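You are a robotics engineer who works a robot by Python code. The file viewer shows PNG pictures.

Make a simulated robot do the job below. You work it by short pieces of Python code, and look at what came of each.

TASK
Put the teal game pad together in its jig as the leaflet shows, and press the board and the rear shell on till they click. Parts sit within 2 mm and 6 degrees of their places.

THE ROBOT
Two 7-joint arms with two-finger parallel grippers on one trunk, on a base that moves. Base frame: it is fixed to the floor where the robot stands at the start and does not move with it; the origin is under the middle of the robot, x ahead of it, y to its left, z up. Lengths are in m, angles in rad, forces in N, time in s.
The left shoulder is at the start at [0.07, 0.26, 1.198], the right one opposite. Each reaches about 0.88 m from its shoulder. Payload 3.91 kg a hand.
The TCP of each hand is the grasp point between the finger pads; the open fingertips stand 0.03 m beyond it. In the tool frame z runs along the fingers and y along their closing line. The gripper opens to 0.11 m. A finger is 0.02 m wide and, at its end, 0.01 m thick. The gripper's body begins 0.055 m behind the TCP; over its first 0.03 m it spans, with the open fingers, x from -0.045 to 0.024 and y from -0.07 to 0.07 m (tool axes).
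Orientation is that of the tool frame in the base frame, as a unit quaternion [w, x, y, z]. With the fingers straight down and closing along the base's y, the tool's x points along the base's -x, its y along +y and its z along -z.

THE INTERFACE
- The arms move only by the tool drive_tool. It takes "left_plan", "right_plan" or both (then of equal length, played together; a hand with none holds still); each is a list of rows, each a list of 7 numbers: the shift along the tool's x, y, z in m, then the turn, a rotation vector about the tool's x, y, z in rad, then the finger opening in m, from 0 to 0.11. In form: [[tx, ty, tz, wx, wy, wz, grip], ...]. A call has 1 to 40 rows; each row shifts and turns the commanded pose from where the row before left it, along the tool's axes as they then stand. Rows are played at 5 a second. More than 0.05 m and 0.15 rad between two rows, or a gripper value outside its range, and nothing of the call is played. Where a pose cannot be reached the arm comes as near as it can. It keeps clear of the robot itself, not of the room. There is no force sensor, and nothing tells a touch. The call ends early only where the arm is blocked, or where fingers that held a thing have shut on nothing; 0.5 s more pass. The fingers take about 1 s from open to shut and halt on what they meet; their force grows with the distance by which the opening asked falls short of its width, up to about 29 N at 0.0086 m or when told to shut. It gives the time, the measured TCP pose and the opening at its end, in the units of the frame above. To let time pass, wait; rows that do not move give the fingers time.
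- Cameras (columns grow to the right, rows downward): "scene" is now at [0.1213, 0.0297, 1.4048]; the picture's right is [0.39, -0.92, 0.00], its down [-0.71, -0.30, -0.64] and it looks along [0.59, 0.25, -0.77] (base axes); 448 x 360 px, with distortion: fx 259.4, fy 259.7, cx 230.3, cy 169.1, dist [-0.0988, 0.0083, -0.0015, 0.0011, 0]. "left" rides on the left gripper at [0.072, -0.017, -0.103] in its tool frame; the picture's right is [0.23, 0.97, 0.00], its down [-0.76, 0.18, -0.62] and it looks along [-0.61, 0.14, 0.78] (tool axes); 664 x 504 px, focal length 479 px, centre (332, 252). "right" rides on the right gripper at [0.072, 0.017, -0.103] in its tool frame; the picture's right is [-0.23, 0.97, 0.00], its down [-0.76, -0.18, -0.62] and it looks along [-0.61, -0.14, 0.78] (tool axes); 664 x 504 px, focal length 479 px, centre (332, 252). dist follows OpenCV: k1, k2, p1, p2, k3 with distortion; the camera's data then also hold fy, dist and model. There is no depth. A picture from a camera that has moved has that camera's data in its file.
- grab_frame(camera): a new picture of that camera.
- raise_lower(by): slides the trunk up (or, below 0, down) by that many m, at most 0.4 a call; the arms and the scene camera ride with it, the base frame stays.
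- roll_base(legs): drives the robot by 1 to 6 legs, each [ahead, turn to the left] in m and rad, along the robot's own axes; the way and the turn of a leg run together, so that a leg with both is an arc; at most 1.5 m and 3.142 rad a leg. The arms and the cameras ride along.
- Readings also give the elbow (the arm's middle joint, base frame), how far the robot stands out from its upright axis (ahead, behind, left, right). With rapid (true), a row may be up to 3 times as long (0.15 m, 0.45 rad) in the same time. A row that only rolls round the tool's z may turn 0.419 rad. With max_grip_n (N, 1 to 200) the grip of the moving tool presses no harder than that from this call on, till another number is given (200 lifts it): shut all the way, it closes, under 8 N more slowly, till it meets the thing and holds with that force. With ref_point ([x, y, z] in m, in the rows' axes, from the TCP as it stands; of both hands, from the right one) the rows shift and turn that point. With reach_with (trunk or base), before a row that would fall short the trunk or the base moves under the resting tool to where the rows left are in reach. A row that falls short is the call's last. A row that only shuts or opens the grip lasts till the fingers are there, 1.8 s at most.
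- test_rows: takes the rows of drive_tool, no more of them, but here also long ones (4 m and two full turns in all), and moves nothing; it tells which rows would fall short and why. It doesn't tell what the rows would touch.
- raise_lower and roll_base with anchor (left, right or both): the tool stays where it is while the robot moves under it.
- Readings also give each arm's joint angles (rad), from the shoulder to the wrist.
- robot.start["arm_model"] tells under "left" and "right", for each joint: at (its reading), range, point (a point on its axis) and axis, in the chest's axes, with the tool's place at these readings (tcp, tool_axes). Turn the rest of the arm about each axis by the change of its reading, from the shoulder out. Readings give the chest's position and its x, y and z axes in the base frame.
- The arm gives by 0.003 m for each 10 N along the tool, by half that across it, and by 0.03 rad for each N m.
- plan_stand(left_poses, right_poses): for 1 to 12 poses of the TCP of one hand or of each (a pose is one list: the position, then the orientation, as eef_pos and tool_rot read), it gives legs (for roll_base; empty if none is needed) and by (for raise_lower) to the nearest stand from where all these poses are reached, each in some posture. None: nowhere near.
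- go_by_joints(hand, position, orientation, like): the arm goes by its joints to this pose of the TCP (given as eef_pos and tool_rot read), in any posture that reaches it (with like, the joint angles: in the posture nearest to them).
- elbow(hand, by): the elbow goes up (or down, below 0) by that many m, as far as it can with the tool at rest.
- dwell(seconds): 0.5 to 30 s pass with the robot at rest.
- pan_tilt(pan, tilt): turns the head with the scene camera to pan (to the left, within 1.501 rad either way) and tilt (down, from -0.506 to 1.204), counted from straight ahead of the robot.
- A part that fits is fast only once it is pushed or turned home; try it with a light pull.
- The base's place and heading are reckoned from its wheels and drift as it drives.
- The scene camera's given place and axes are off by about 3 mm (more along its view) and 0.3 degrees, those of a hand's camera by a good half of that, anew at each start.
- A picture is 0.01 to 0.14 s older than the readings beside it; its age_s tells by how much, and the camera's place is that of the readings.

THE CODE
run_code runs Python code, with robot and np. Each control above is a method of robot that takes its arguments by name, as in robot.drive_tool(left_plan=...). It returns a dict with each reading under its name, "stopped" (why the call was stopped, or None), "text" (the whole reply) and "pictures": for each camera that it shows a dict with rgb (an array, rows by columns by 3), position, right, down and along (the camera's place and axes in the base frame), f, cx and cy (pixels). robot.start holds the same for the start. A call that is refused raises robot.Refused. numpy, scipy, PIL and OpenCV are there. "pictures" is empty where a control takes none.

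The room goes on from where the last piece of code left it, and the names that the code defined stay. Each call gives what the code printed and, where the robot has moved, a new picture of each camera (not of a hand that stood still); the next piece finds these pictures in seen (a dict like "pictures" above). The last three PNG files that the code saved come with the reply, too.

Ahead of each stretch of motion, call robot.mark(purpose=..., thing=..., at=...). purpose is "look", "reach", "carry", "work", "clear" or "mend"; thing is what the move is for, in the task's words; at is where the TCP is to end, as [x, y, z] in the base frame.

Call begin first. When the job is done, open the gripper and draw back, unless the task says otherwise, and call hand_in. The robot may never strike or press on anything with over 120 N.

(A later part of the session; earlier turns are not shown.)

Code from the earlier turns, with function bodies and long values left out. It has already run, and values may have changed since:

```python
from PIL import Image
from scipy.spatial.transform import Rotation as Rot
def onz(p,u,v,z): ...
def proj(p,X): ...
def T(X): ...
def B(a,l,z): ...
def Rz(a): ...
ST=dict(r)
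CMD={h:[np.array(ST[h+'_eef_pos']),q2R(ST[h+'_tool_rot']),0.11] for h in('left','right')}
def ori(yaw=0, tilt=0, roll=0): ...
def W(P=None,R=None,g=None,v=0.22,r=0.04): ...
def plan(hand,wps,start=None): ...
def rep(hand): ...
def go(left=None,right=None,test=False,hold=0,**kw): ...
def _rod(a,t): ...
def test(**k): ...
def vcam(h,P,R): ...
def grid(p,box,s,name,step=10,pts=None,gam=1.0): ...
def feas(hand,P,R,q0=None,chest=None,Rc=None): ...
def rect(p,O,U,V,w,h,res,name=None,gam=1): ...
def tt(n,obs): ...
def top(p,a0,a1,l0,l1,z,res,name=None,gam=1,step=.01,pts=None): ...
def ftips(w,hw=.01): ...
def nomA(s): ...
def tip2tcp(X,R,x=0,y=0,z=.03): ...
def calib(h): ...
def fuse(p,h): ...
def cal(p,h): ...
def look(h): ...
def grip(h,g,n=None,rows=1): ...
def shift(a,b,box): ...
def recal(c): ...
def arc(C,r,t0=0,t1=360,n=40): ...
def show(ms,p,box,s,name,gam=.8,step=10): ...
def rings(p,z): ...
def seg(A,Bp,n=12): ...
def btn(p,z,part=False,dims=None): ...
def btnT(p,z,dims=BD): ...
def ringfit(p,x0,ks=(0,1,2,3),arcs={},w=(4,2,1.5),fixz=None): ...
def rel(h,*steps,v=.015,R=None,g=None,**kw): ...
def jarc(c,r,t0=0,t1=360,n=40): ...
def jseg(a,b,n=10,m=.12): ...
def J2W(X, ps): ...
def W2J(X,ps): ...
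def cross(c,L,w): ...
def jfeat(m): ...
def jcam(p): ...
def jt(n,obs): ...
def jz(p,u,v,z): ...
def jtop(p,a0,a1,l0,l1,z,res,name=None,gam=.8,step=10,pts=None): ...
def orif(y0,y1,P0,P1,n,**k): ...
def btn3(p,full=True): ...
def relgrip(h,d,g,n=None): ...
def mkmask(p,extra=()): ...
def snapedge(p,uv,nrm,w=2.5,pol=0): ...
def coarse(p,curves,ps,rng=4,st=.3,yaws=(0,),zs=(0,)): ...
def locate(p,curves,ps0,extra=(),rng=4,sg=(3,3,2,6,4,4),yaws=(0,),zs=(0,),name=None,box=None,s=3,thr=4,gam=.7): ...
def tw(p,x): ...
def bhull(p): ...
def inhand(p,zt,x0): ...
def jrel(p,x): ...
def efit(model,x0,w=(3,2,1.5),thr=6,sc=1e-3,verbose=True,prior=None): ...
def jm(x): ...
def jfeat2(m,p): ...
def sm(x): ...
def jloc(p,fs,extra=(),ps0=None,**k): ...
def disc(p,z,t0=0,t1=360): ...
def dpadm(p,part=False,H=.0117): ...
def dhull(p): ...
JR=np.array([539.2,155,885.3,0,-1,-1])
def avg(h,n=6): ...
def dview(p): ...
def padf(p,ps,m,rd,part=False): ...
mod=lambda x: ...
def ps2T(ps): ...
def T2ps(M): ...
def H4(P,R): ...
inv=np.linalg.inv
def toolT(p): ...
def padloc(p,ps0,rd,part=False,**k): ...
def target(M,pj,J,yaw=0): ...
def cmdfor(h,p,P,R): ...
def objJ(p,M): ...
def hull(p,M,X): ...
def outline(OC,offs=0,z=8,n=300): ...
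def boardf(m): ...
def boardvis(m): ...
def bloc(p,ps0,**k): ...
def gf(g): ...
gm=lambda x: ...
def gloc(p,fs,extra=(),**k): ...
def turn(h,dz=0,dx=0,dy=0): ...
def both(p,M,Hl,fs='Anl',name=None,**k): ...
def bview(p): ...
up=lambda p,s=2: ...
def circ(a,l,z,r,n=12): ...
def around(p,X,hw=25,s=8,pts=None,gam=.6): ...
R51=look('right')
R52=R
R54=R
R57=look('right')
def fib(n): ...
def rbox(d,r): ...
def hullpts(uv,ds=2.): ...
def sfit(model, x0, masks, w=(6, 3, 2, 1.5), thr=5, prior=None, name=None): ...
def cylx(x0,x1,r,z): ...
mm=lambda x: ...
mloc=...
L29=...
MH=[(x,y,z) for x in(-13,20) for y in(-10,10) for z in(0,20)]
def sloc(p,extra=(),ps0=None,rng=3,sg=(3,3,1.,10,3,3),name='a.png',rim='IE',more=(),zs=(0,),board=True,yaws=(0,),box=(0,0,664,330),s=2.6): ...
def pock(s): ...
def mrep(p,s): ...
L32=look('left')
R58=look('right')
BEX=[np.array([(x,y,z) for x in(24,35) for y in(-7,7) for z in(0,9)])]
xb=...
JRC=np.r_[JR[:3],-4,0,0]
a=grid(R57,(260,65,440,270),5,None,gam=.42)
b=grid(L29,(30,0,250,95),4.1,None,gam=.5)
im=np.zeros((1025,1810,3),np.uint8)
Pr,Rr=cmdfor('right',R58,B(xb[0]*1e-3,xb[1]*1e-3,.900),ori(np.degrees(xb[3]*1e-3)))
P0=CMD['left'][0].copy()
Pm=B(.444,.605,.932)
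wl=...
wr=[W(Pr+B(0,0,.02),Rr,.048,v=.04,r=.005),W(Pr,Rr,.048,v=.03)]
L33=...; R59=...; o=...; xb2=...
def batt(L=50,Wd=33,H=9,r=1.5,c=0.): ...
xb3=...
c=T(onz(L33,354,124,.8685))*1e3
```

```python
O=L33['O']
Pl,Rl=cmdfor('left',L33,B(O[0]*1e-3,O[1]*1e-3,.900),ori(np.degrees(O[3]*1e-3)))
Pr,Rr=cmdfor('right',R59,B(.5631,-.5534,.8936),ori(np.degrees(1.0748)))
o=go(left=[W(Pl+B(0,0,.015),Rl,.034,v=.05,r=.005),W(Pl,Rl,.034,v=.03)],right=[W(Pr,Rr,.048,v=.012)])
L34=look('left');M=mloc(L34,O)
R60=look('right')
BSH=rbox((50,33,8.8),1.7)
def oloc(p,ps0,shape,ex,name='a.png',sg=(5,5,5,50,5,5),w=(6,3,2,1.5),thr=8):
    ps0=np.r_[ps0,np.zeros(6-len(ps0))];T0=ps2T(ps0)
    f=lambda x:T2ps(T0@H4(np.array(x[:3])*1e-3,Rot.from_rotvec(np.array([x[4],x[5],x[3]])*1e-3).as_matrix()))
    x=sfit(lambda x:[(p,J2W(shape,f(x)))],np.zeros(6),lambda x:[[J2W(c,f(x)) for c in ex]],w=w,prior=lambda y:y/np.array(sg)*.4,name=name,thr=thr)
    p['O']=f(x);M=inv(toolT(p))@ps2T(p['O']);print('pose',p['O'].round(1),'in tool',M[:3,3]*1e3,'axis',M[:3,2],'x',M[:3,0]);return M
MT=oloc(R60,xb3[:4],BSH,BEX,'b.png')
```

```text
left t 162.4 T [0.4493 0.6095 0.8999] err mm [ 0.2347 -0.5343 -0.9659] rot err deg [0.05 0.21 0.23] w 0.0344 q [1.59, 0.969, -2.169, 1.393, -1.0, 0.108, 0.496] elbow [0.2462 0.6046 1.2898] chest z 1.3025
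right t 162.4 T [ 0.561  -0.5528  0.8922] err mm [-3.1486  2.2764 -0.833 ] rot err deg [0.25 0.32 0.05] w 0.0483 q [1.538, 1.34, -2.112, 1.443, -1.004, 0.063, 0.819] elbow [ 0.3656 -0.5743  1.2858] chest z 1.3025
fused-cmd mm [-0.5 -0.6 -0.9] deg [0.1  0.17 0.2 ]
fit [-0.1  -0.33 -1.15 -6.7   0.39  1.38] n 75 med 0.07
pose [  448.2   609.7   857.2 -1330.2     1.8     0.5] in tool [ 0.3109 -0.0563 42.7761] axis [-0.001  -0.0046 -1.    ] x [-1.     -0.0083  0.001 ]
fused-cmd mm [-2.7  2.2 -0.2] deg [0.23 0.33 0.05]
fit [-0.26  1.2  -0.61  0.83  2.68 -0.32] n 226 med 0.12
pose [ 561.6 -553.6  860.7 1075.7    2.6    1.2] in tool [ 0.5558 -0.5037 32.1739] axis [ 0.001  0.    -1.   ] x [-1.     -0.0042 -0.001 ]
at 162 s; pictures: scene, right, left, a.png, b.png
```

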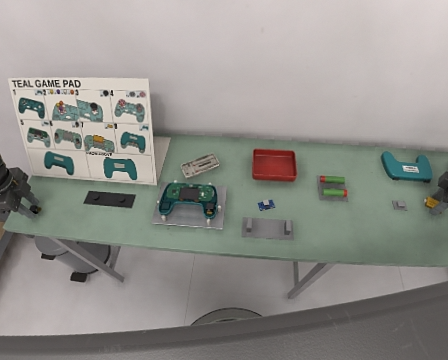

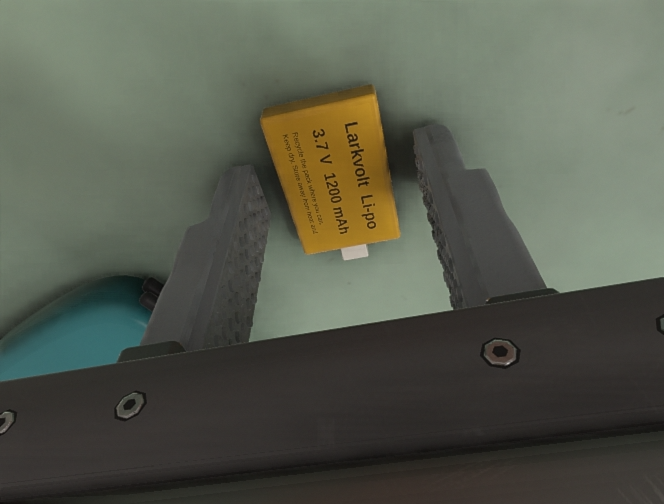

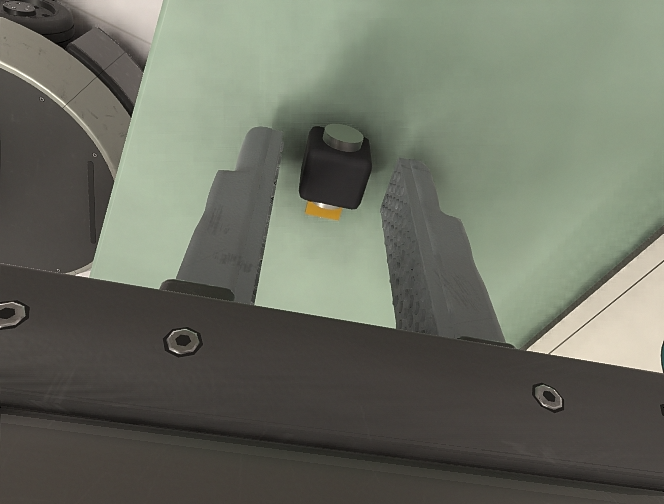

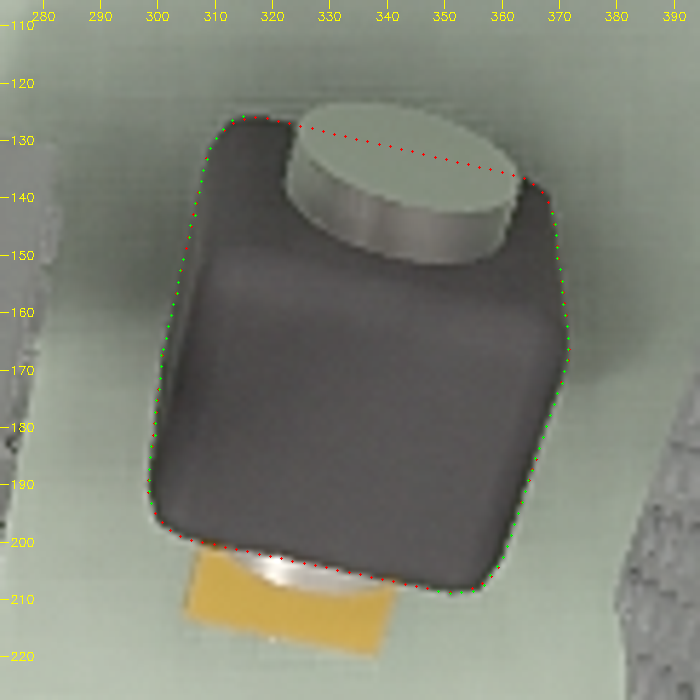

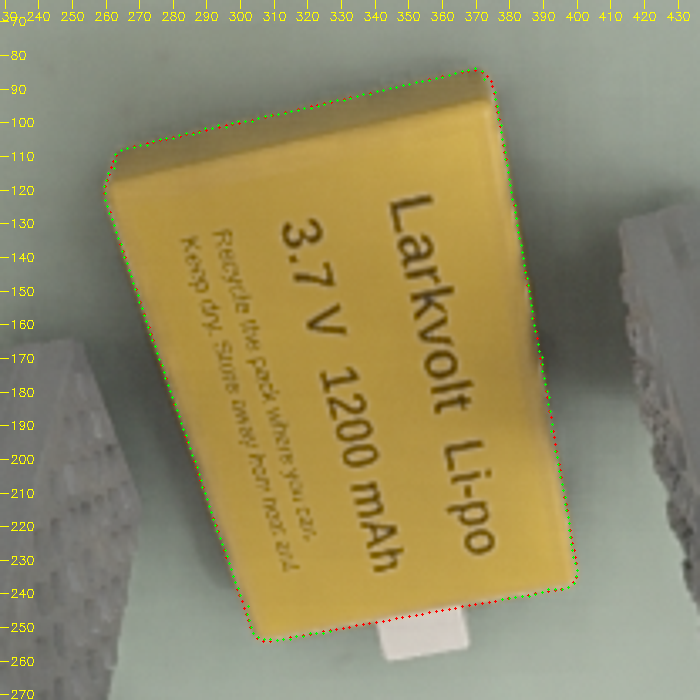

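```python
o=robot.drive_tool(left_plan=[[0]*7],right_plan=[[0]*7],max_grip_n=10);ST.update(o);CMD['left'][2]=0;CMD['right'][2]=0;rep('left');rep('right');print(o['stopped'])
L35=look('left');R61=look('right');print(shift(L34,L35,(320,130,365,160)),shift(R60,R61,(300,110,380,235)))
MM=H4(np.array([.3,-.1,42.7])*1e-3,np.diag([-1.,1,-1]))
JL=np.array([538.6,156.2,884,-2,0,0])
Pt,Rt=target(MM,(-46,61,13),JL,np.pi);Pt=Pt+B(.0003,0,.0003)
P0=CMD['left'][0].copy();P1=CMD['right'][0].copy()
wl=[W(P0+B(0,0,.035),None,0,v=.1,r=.015),W(B(.445,.54,.975),ori(-88),0,v=.15),W(Pt+B(-.012,.04,.04),ori(-176),0,r=.03,v=.12),W(Pt,Rt,0,v=.06)]
wr=[W(P1+B(0,0,.04),None,0,v=.1,r=.015),W(B(.555,-.50,.985),ori(95),0),W(B(.54,-.30,.99),ori(185),0),W(B(.53,-.11,.985),ori(262),0)]
o=go(left=wl,right=wr,test=True)
if 'every row' in o['text'] and 'short' not in o['text'] and .017<ST['left_gripper_width']<.021 and .03<ST['right_gripper_width']<.035:
    robot.mark(purpose='carry',thing='motor',at=(Pt-B(0,0,.013)).tolist())
    o=go(left=wl,right=wr);L36=look('left');R62=look('right');print(shift(L35,L36,(306,196,345,210)),shift(R61,R62,(300,110,380,235)))
    sloc(L36,hull(L36,MM,MH),ps0=JL,zs=(-1,0,1));mrep(L36,1)
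```

```text
left t 164.9 T [0.4497 0.6092 0.8997] err mm [ 0.6596 -0.8652 -1.1659] rot err deg [0.22 0.21 0.07] w 0.0192 q [1.588, 0.967, -2.169, 1.389, -1.0, 0.11, 0.496] elbow [0.2471 0.6035 1.2914] chest z 1.3025
right t 164.9 T [ 0.5613 -0.5531  0.892 ] err mm [-2.8198  1.9732 -1.033 ] rot err deg [ 0.17 -0.08  0.14] w 0.0326 q [1.534, 1.346, -2.108, 1.447, -0.995, 0.059, 0.817] elbow [ 0.3645 -0.5752  1.2828] chest z 1.3025
None
fused-cmd mm [-0.1 -0.6 -1.3] deg [0.19 0.21 0.09]
fused-cmd mm [-2.3  1.3 -0.5] deg [ 0.19 -0.07  0.08]
(array([0.2633, 1.013 ], dtype=float32), 0.993) (array([1.6342, 1.0348], dtype=float32), 0.921)
29 rows: every row is in reach
left t 171.2 T [0.4928 0.2172 0.9399] err mm [ 0.0538  0.0492 -0.1   ] rot err deg [ 0.11 -0.02  0.32] w 0.0192 q [1.66, 0.255, -2.089, 1.85, -1.073, -0.047, -0.213] elbow [0.427  0.4079 1.3211] chest z 1.3013
right t 171.2 T [ 0.529  -0.1072  0.9841] err mm [-0.959   2.8232 -0.9   ] rot err deg [-0.06  0.1   0.23] w 0.0326 q [1.696, 0.499, -1.967, 2.091, -1.225, -0.065, -1.241] elbow [ 0.549  -0.3254  1.3319] chest z 1.3013
fused-cmd mm [ 0.2 -0.2 -0.5] deg [0.11 0.02 0.31]
fused-cmd mm [-0.7  2.6 -0.2] deg [-0.08  0.12  0.19]
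(array([1.2646, 0.3456], dtype=float32), 0.909) (array([0.0298, 0.0587], dtype=float32), 0.839)
J [538.43 156.33 885.06  -3.09  -1.77  -4.4 ] med 0.24 249
motor-pocket [ 0.52 -0.2  12.05] [0.21 0.27 0.37]
at 171 s; pictures: scene, right, left, a.png, b.png
```

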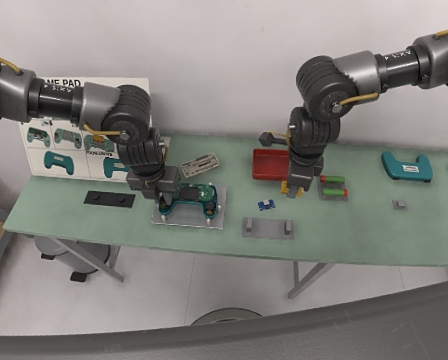

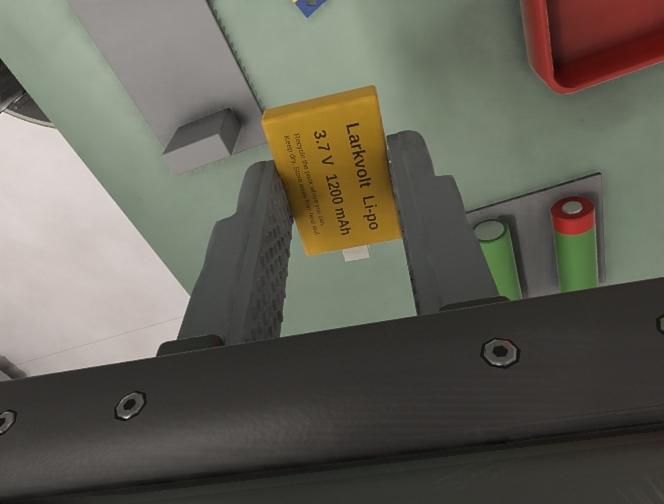

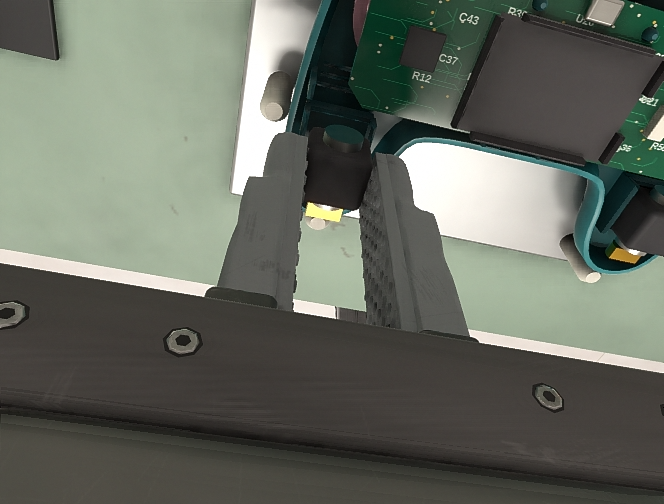

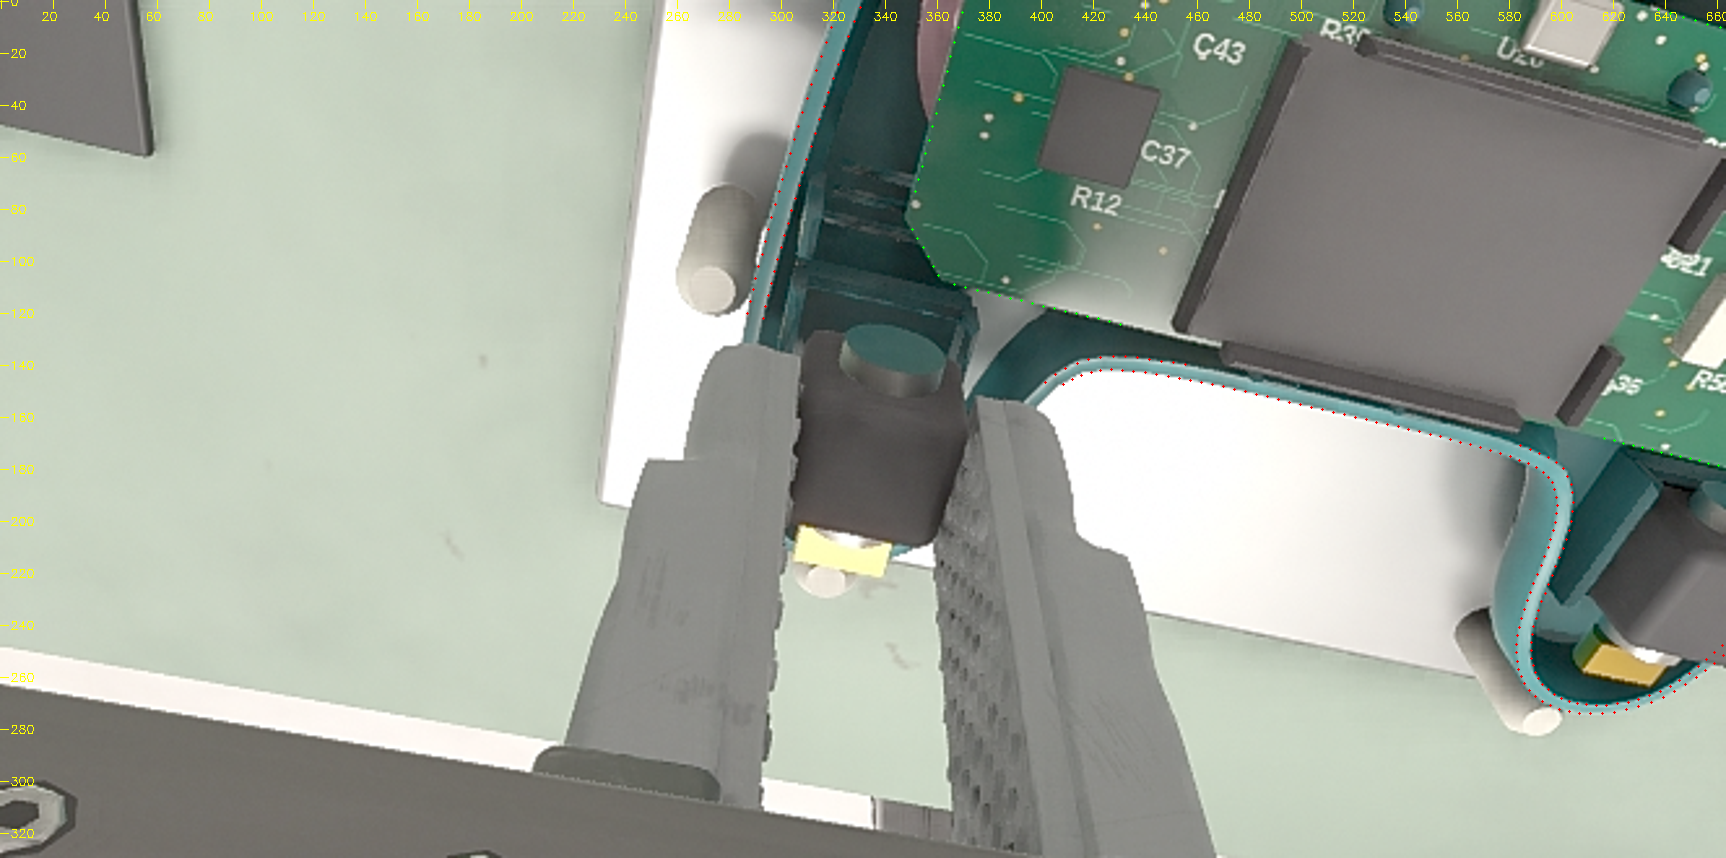

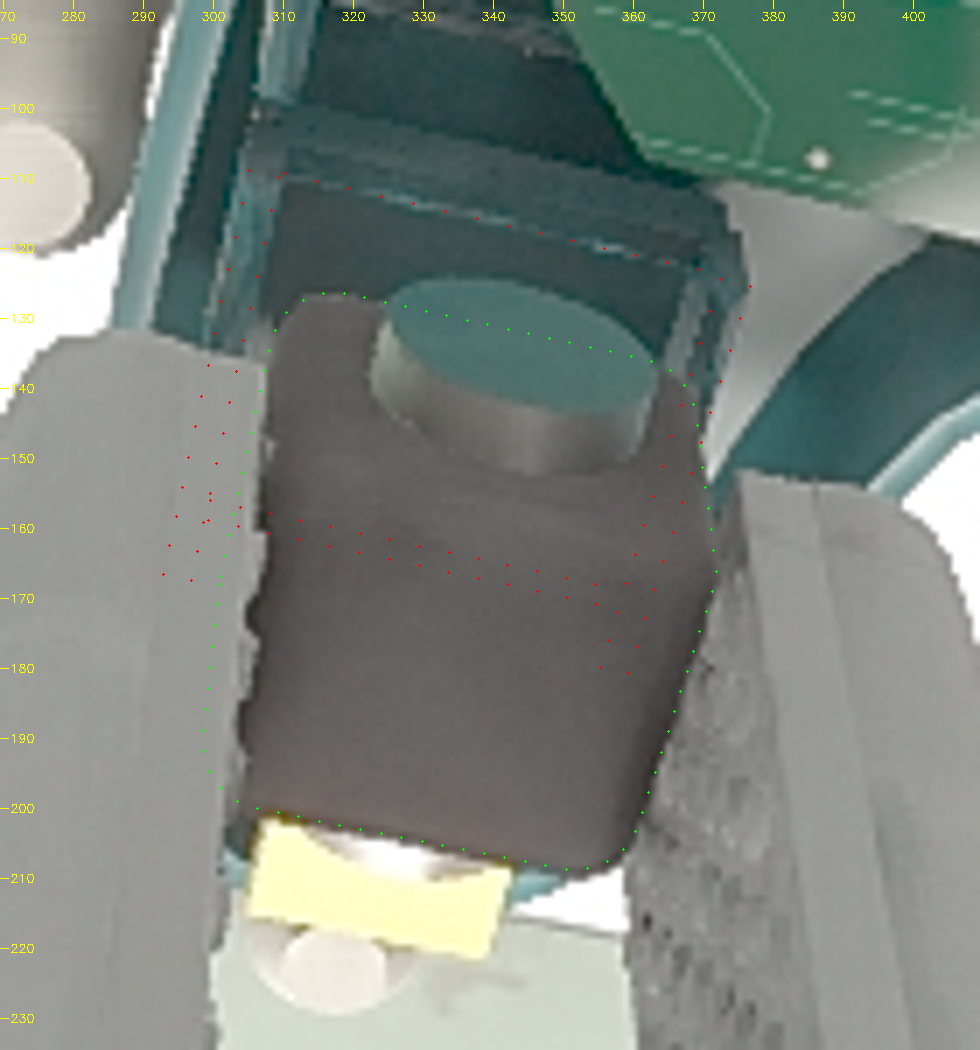

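```python
MM[2,3]=.0423
o=rel('left',(-0.55,0.25,-4),(0,0,-7.8),v=.015,hold=1,R=turn('left',-.3))
L37=look('left');sloc(L37,hull(L37,MM,MH),ps0=L36['J'],rng=1.5,name=None);mrep(L37,1)
```

```text
left t 172.7 T [0.4911 0.2168 0.9291] err mm [-1.0871 -0.649   0.9   ] rot err deg [ 0.11 -0.02  0.04] w 0.0192 q [1.637, 0.251, -2.098, 1.834, -1.063, -0.065, -0.232] elbow [0.4277 0.4104 1.3134] chest z 1.3012
fused-cmd mm [-0.7 -0.6  0.2] deg [ 0.15 -0.02  0.11]
J [537.98 156.36 885.16  -2.22  -2.49  -6.17] med 0.22 216
motor-pocket [-0.44 -0.32  1.4 ] [ 0.3   0.34 -0.18]
at 173 s; pictures: scene, left, b.png
```

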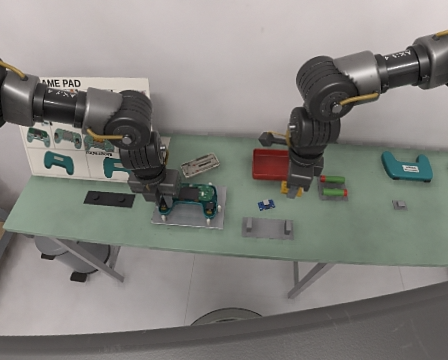

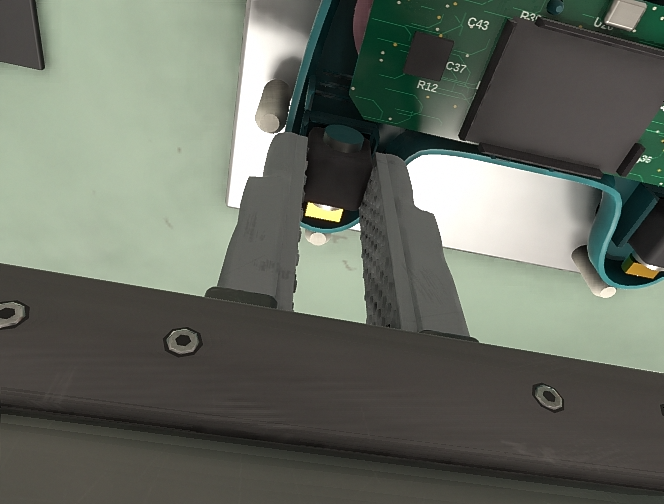

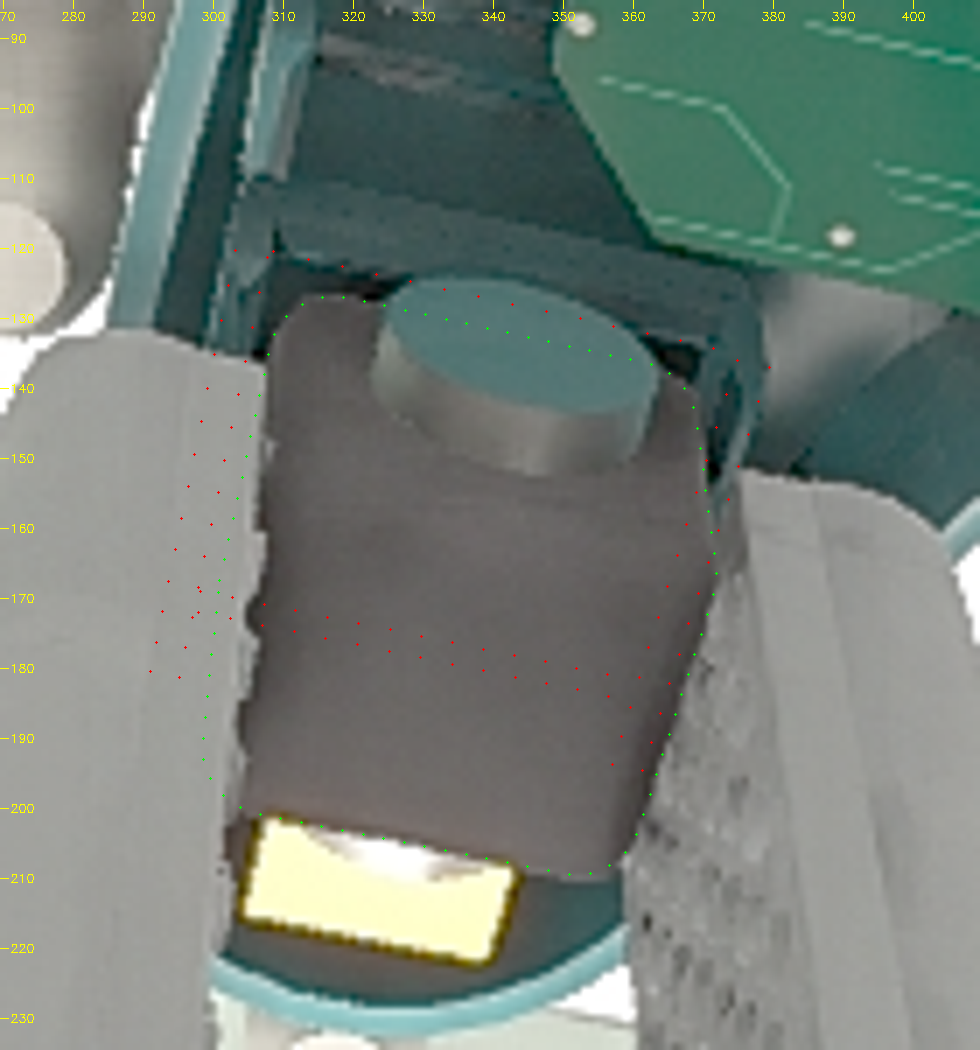

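```python
o=rel('left',(0.5,0.3,-1.1),v=.008,hold=0)
robot.mark(purpose='clear',thing='motor',at=B(.40,.42,1.02).tolist())
grip('left',.034)
L38=look('left');sloc(L38,hull(L38,MM,MH),ps0=L37['J'],rng=1.5,name=None)
def mover(p,s,hw=60,sc=6):
    Mo=ps2T(p['J'])@H4(np.array([-46,s*61,0.3])*1e-3,Rz(np.pi));ps=T2ps(Mo)
    uv=hullpts(proj(p,J2W(rbox((18,20,20),3),ps)),3);c=uv.mean(0).astype(int)
    return grid(p,(c[0]-hw,c[1]-hw,c[0]+hw,c[1]+hw),sc,None,pts=[uv],gam=.5)
Image.fromarray(np.hstack([mover(L38,1,sc=5),mover(L32,-1,sc=5),mover(L36,-1,sc=5)])).save('a.png')
```

```text
left t 173.2 T [0.4913 0.2168 0.9288] err mm [-1.3672 -0.9084  1.7   ] rot err deg [ 0.11 -0.02  0.04] w 0.0192 q [1.637, 0.251, -2.098, 1.833, -1.063, -0.065, -0.234] elbow [0.4277 0.4104 1.3134] chest z 1.3013
left t 174.0 T [0.4934 0.2161 0.9271] err mm [ 0.7186 -1.6152  0.    ] rot err deg [0.13 0.1  0.04] w 0.0344 q [1.635, 0.251, -2.098, 1.831, -1.061, -0.065, -0.234] elbow [0.4265 0.4062 1.3123] chest z 1.3012
fused-cmd mm [ 0.1 -1.4 -0.1] deg [0.14 0.07 0.07]
J [538.6  155.92 884.79  -3.49  -2.52  -5.66] med 0.22 207
at 174 s; pictures: scene, left, a.png
```

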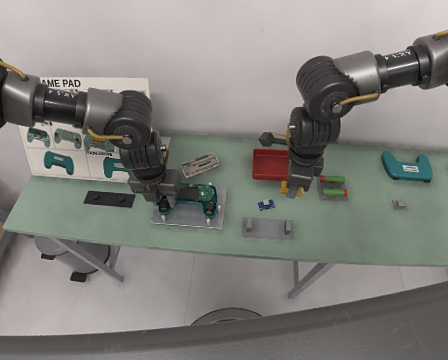

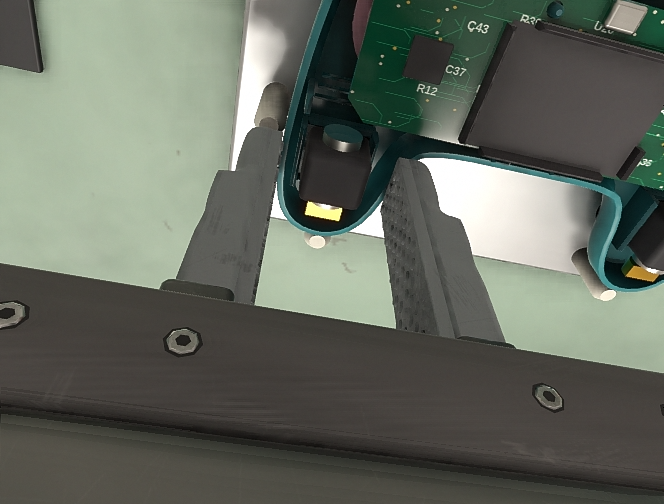

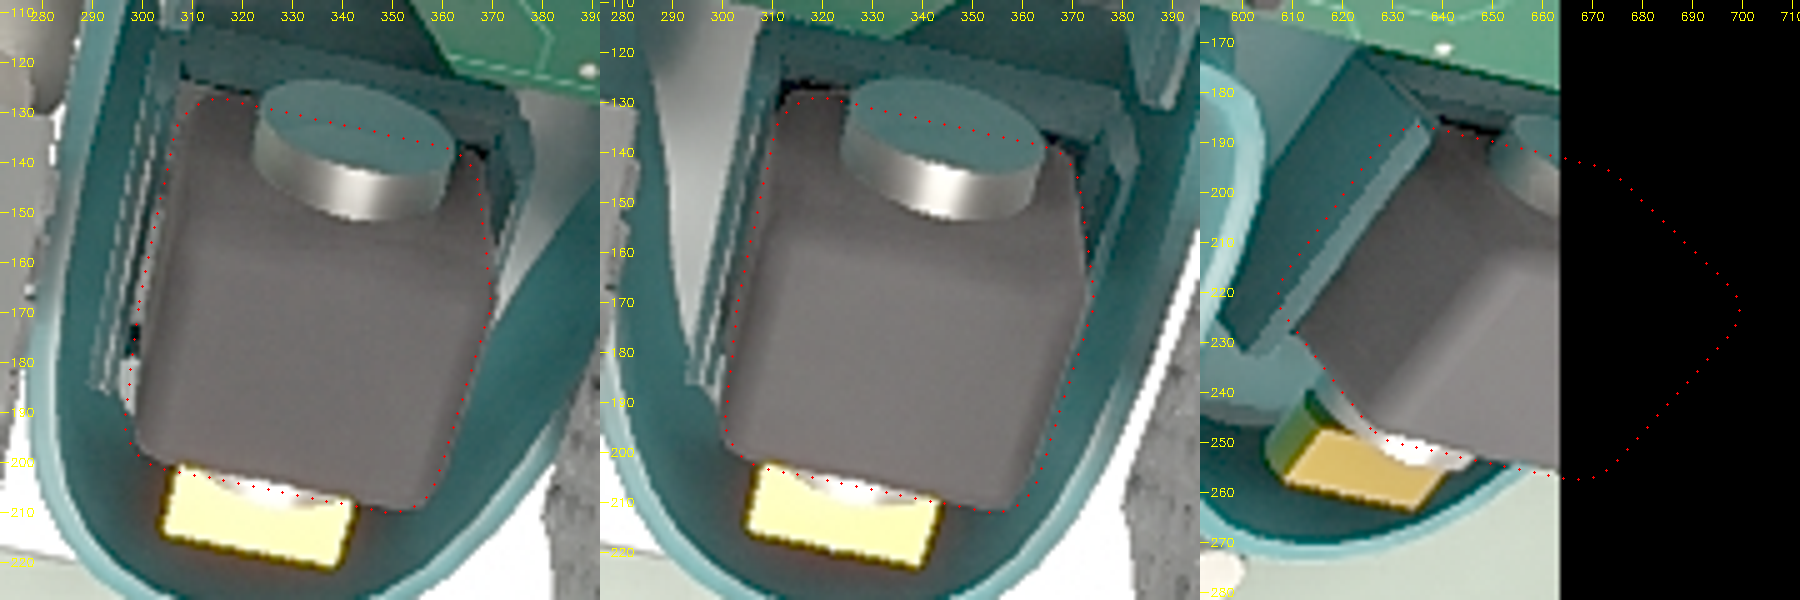

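```python
MT2=oloc(R62,T2ps(toolT(R62)@MT),BSH,BEX,'a.png',sg=(1,1,.5,20,5,10),w=(3,2,1.5))
JRC=np.array([538.3,156.2,885.4,-1,0,0])
Pt,Rt=target(MT2,(-10,0,26),JRC,-np.pi/2);Pt=Pt+B(.0007,-.002,-.0003)
P0=CMD['left'][0].copy();P1=CMD['right'][0].copy()
LP=B(.41,.40,1.03)
wl=[W(P0+B(0,0,.03),None,.034,v=.08,r=.012),W(P0+B(-.01,.04,.06),ori(-172),.06),W(LP,ori(-73,42),.10)]
wr=[W(P1+B(0,.03,0),ori(265),0,v=.03),W(Pt+B(0,-.03,.035),ori(270),0,v=.12,r=.03),W(Pt,Rt,0,v=.06)]
o=go(left=wl,right=wr,test=True)
Rp=ori(-73,42);cam=dict(L38);d=Rp@L38['R'].T
for k in('right','down','along'):cam[k]=d@np.array(L38[k])
cam['position']=LP+d@(np.array(L38['position'])-L38['tcp'])
print(T(cam['position']),proj(cam,J2W([(25,60,8),(25,-60,8),(-75,70,8),(-75,-70,8)],JRC)))
```

```text
fit [ 0.36  0.39 -0.13  5.12  0.28  2.37] n 131 med 0.07
pose [  529.2  -107.3   952.5 -1706.1    -1.4     1.2] in tool [ 0.1987 -0.1123 32.2987] axis [-0.0014 -0.0003 -1.    ] x [-1.      0.001   0.0014]
20 rows: every row is in reach
[0.3574 0.5119 1.0583] [[426.6672 138.3281]
 [352.8856 174.0097]
 [318.9765  88.1108]
 [256.2483 146.6327]]
at 174 s; pictures: scene, a.png
```

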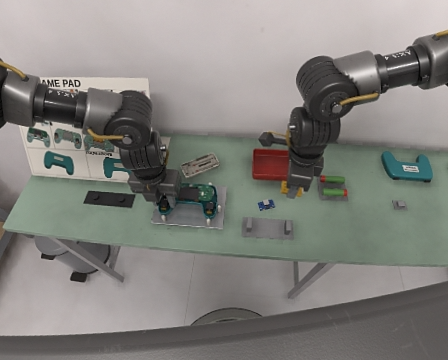

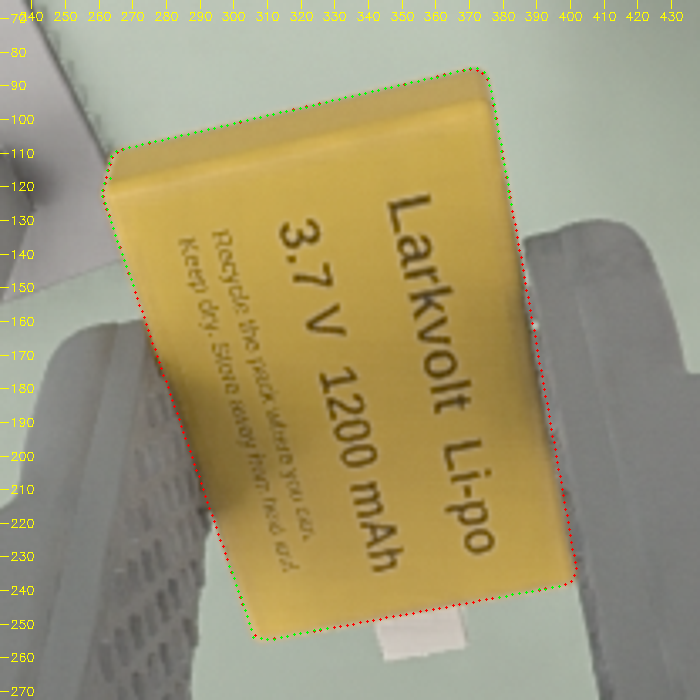

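```python
def traj(h,w):
    rows,_=plan(h,w);P,R=CMD[h][0].copy(),CMD[h][1].copy();out=[]
    sy=-1 if h=='left' else 1
    K=np.array([(x,y,z) for x in(-.045,.024) for y in(-.07,.07) for z in(-.055,-.12)]+[(0,y,.03) for y in(-.06,.06)]+[(.1,sy*.02,-.11),(.08,sy*.02,-.085),(0,0,-.25)])
    for r in rows:
        P=P+R@np.array(r[:3]);R=R@Rot.from_rotvec(r[3:6]).as_matrix();out.append(np.array([T(k) for k in P+K@R.T]))
    return out
a=traj('left',wl);b=traj('right',wr);n=max(len(a),len(b));a+=a[-1:]*(n-len(a));b+=b[-1:]*(n-len(b))
gap=[np.linalg.norm(x[:,None]-y[None],axis=2).min() for x,y in zip(a,b)];print(np.round(gap,3))
lf=lambda X:min([(.565+(min(k[2],1.11)-.859)*.657-k[0])*.83 for k in X if k[1]>.22 and k[2]<1.15]+[1])
ll=[lf(x) for x in a];lr=[lf(x) for x in b];print(np.round(ll,3),min(lr))
if min(gap)>.09 and min(ll)>.03 and min(lr)>.03:
    robot.mark(purpose='carry',thing='battery',at=(Pt-B(0,0,.012)).tolist())
    o=go(left=wl,right=wr);L39=look('left');R63=look('right')
    TH_=[(x,y,z) for x in(-25,25) for y in(-16.5,16.5) for z in(0,9)]+[(33,y,z) for y in(-5,5) for z in(0,8)]
    def mhulls(J):return [J2W([(-46+x,s*61+y,z) for x in(-20,13) for y in(-10,10) for z in(8,20.5)],J) for s in(1,-1)]
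    sloc(R63,hull(R63,MT2,TH_)+mhulls(JRC),ps0=JRC,zs=(-1,0,1),rng=4);print(objJ(R63,MT2@H4(np.zeros(3),Rz(np.pi/2))))
```

```text
[0.17  0.162 0.176 0.201 0.213 0.216 0.216 0.205 0.196 0.188 0.182 0.178 0.174 0.172 0.171 0.179 0.184 0.183 0.174 0.169]
[0.078 0.087 0.105 0.121 0.126 0.121 0.122 0.125 0.127 0.129 0.132 0.135 0.138 0.141 0.145 0.15  0.155 0.157 0.157 0.157] 0.10534253202247504
left t 178.4 T [0.4088 0.399  1.0304] err mm [-1.1698 -1.0111  0.4   ] rot err deg [-0.03  0.26  0.14] w 0.0996 q [1.623, 1.288, -1.902, 2.044, -0.754, 0.374, 0.913] elbow [0.1332 0.6414 1.2981] chest z 1.3026
right t 178.4 T [0.5285 0.1573 0.943 ] err mm [-0.5912  3.2034 -0.3989] rot err deg [0.28 0.28 0.09] w 0.0326 q [1.583, -0.208, -1.97, 1.312, -1.178, 0.115, -1.398] elbow [ 0.5181 -0.0635  1.2939] chest z 1.3026
fused-cmd mm [-0.8 -1.  -0.4] deg [-0.07  0.23  0.18]
fused-cmd mm [-1.6  3.1 -0.1] deg [0.34 0.31 0.08]
J [537.92 157.08 884.55  -3.84   8.34   5.67] med 0.16 235
(array([-10.8244,   0.6549,  26.4167]), array([-0.1366, -0.0182,  0.2444]))
at 178 s; pictures: scene, right, left, a.png
```

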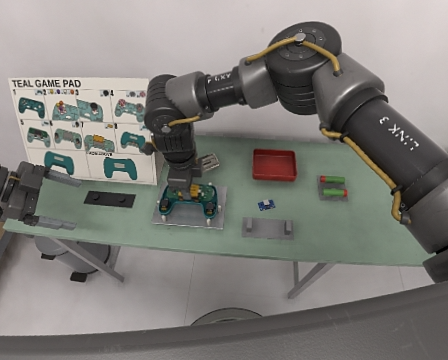

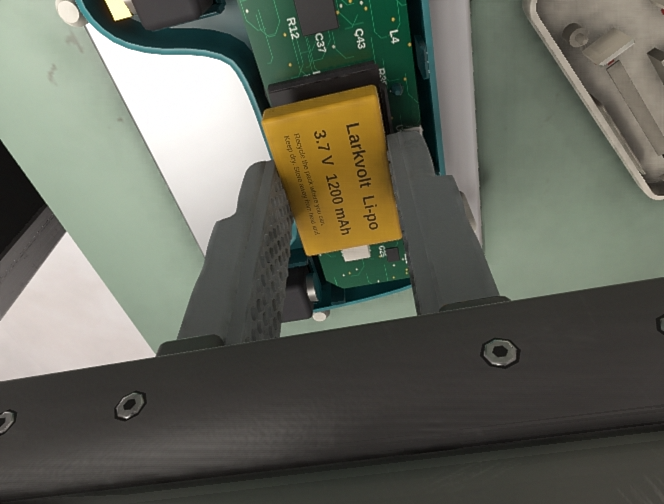

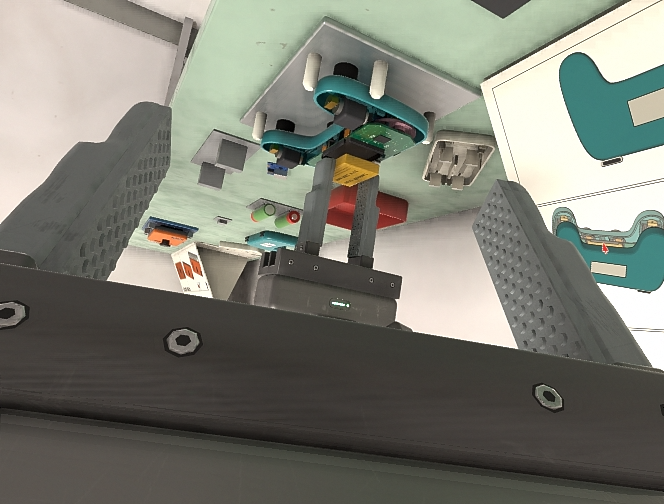

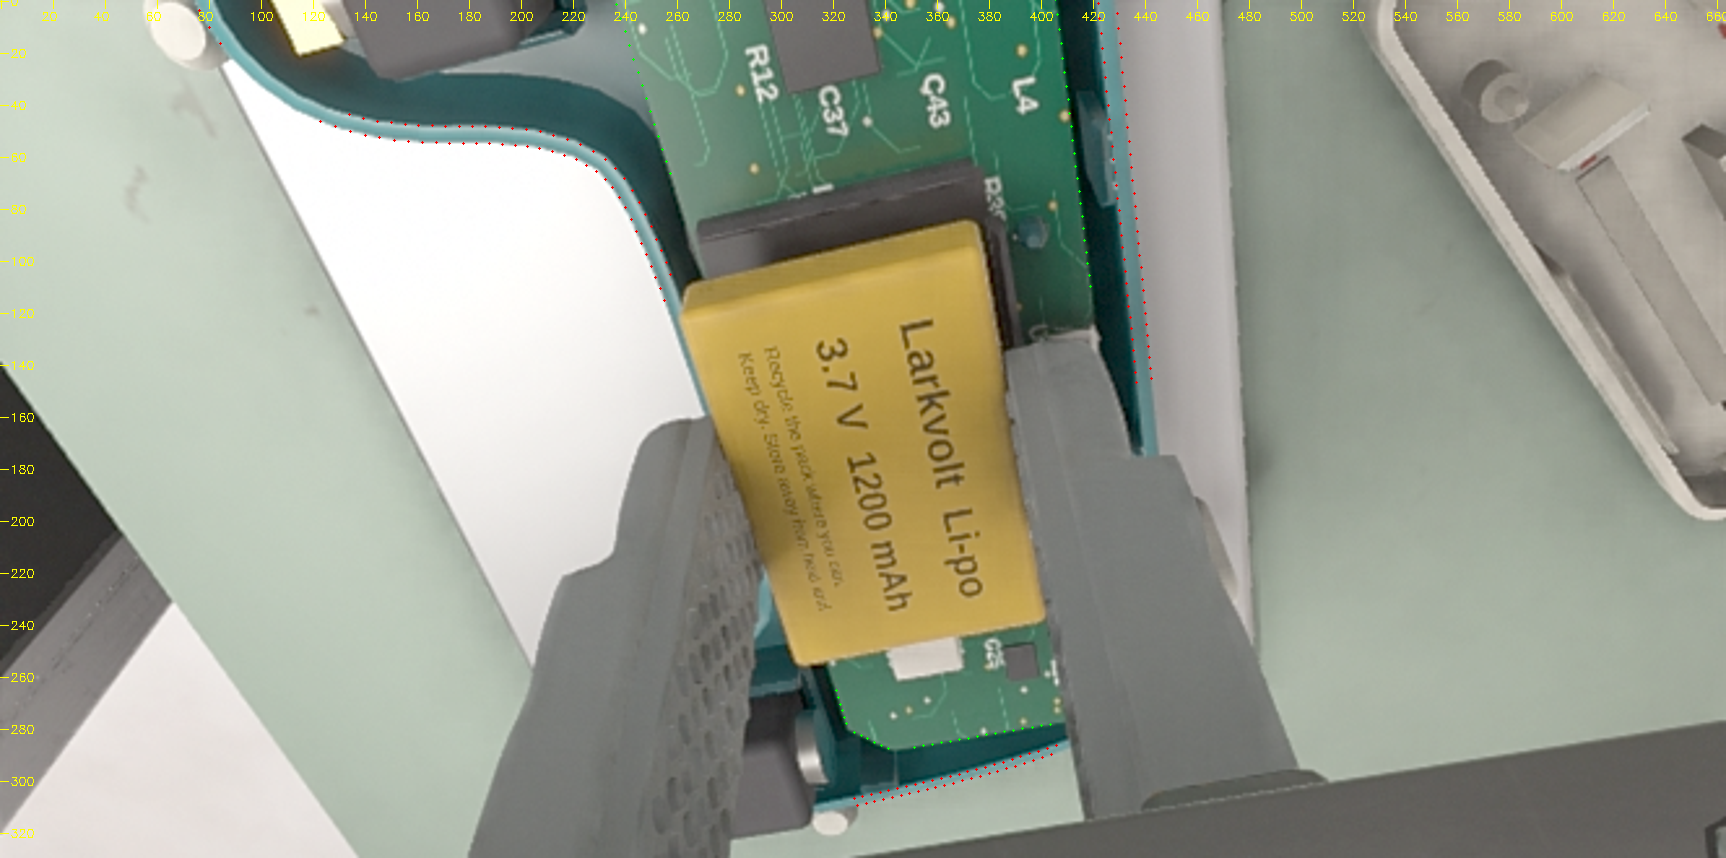

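```python
o=rel('right',(0.8,-0.65,-5),(0,0,-3.6),v=.02,hold=1,R=turn('right',-.2))
R64=look('right');sloc(R64,hull(R64,MT2,TH_)+mhulls(JRC),ps0=R63['J'],rng=1.5,name=None)
MTb=MT2@H4(np.zeros(3),Rz(np.pi/2));print(objJ(R64,MTb))
TRY=np.vstack([jseg((-27.2,s*25.7,z),(7.2,s*25.7,z),20,0) for s in(1,-1) for z in(15.9,)]+[jseg((a,-20,15.9),(a,20,15.9),20,0) for a in(-27.2,7.2)])
def tview(p):
    a=grid(p,(240,55,440,275),4,None,pts=[proj(p,J2W(TRY,p['J']))],gam=.5);L=look('left');b=grid(L['rgb'][::-1,::-1],(664-410,504-205,664-300,504-95),8,None,gam=.5)
    Image.fromarray(np.hstack([a,b])).save('a.png')
tview(R64)
```

```text
right t 179.5 T [0.5284 0.1565 0.9356] err mm [-1.5173  3.0571  0.8011] rot err deg [-0.22  0.19 -0.28] w 0.0326 q [1.567, -0.216, -1.983, 1.29, -1.176, 0.113, -1.4] elbow [ 0.5186 -0.0654  1.2889] chest z 1.3026
fused-cmd mm [-1.8  2.9  1.2] deg [-0.24  0.21 -0.29]
J [537.61 156.24 885.02  -4.06   5.43   7.56] med 0.14 248
(array([-9.8764,  0.1527, 18.5905]), array([-0.5508, -0.222 , -0.3207]))
fused-cmd mm [-0.5 -1.1 -0.5] deg [-0.02  0.19  0.18]
at 180 s; pictures: scene, right, a.png
```

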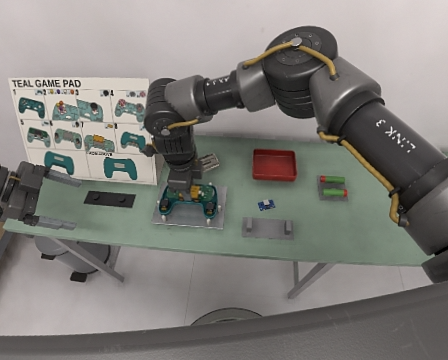

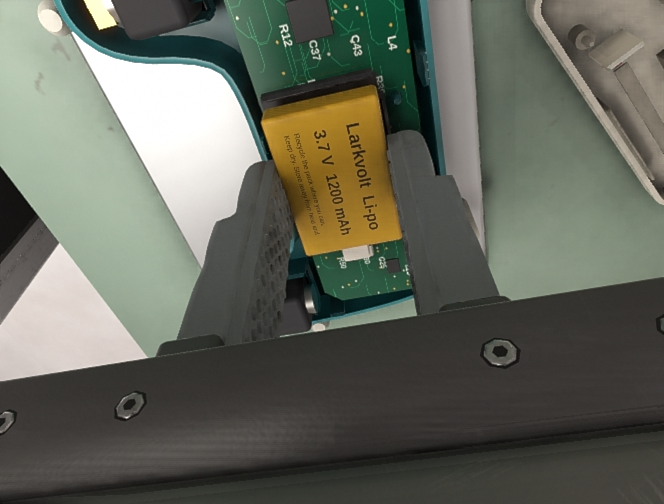

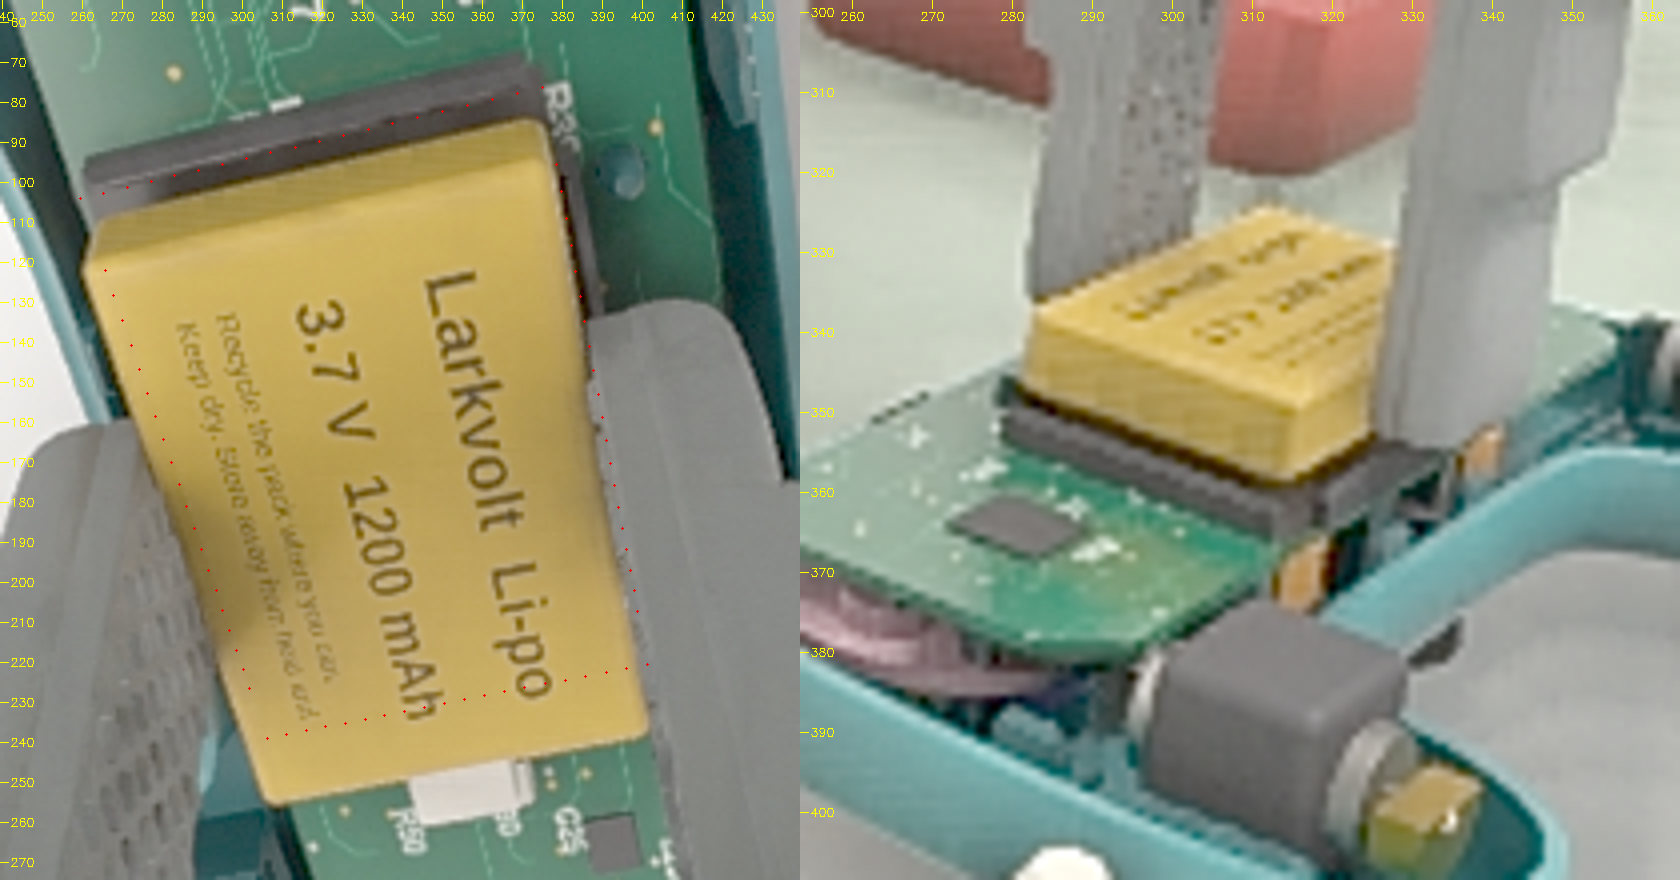

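```python
o=rel('right',(-0.1,-0.1,-4.4),v=.01,hold=1)
R65=look('right');sloc(R65,hull(R65,MT2,TH_)+mhulls(JRC),ps0=R64['J'],rng=1.5,name=None);print(objJ(R65,MTb));tview(R65);print(shift(R64,R65,(300,110,380,235)))
```

```text
right t 180.6 T [0.528  0.1557 0.9324] err mm [-1.8592  2.348   2.0011] rot err deg [-0.15  0.1  -0.21] w 0.0326 q [1.562, -0.218, -1.986, 1.285, -1.173, 0.11, -1.401] elbow [ 0.5165 -0.0627  1.2891] chest z 1.3027
fused-cmd mm [-1.5  2.6  2.4] deg [-0.16  0.08 -0.23]
J [538.05 155.94 884.64  -3.78   4.42   8.78] med 0.15 209
(array([-10.0079,   0.0511,  15.7829]), array([-0.407 , -0.4253, -0.2691]))
fused-cmd mm [-0.7 -1.5 -0.3] deg [-0.01  0.18  0.18]
(array([-0.0017,  0.0196], dtype=float32), 0.999)
at 181 s; pictures: scene, a.png
```

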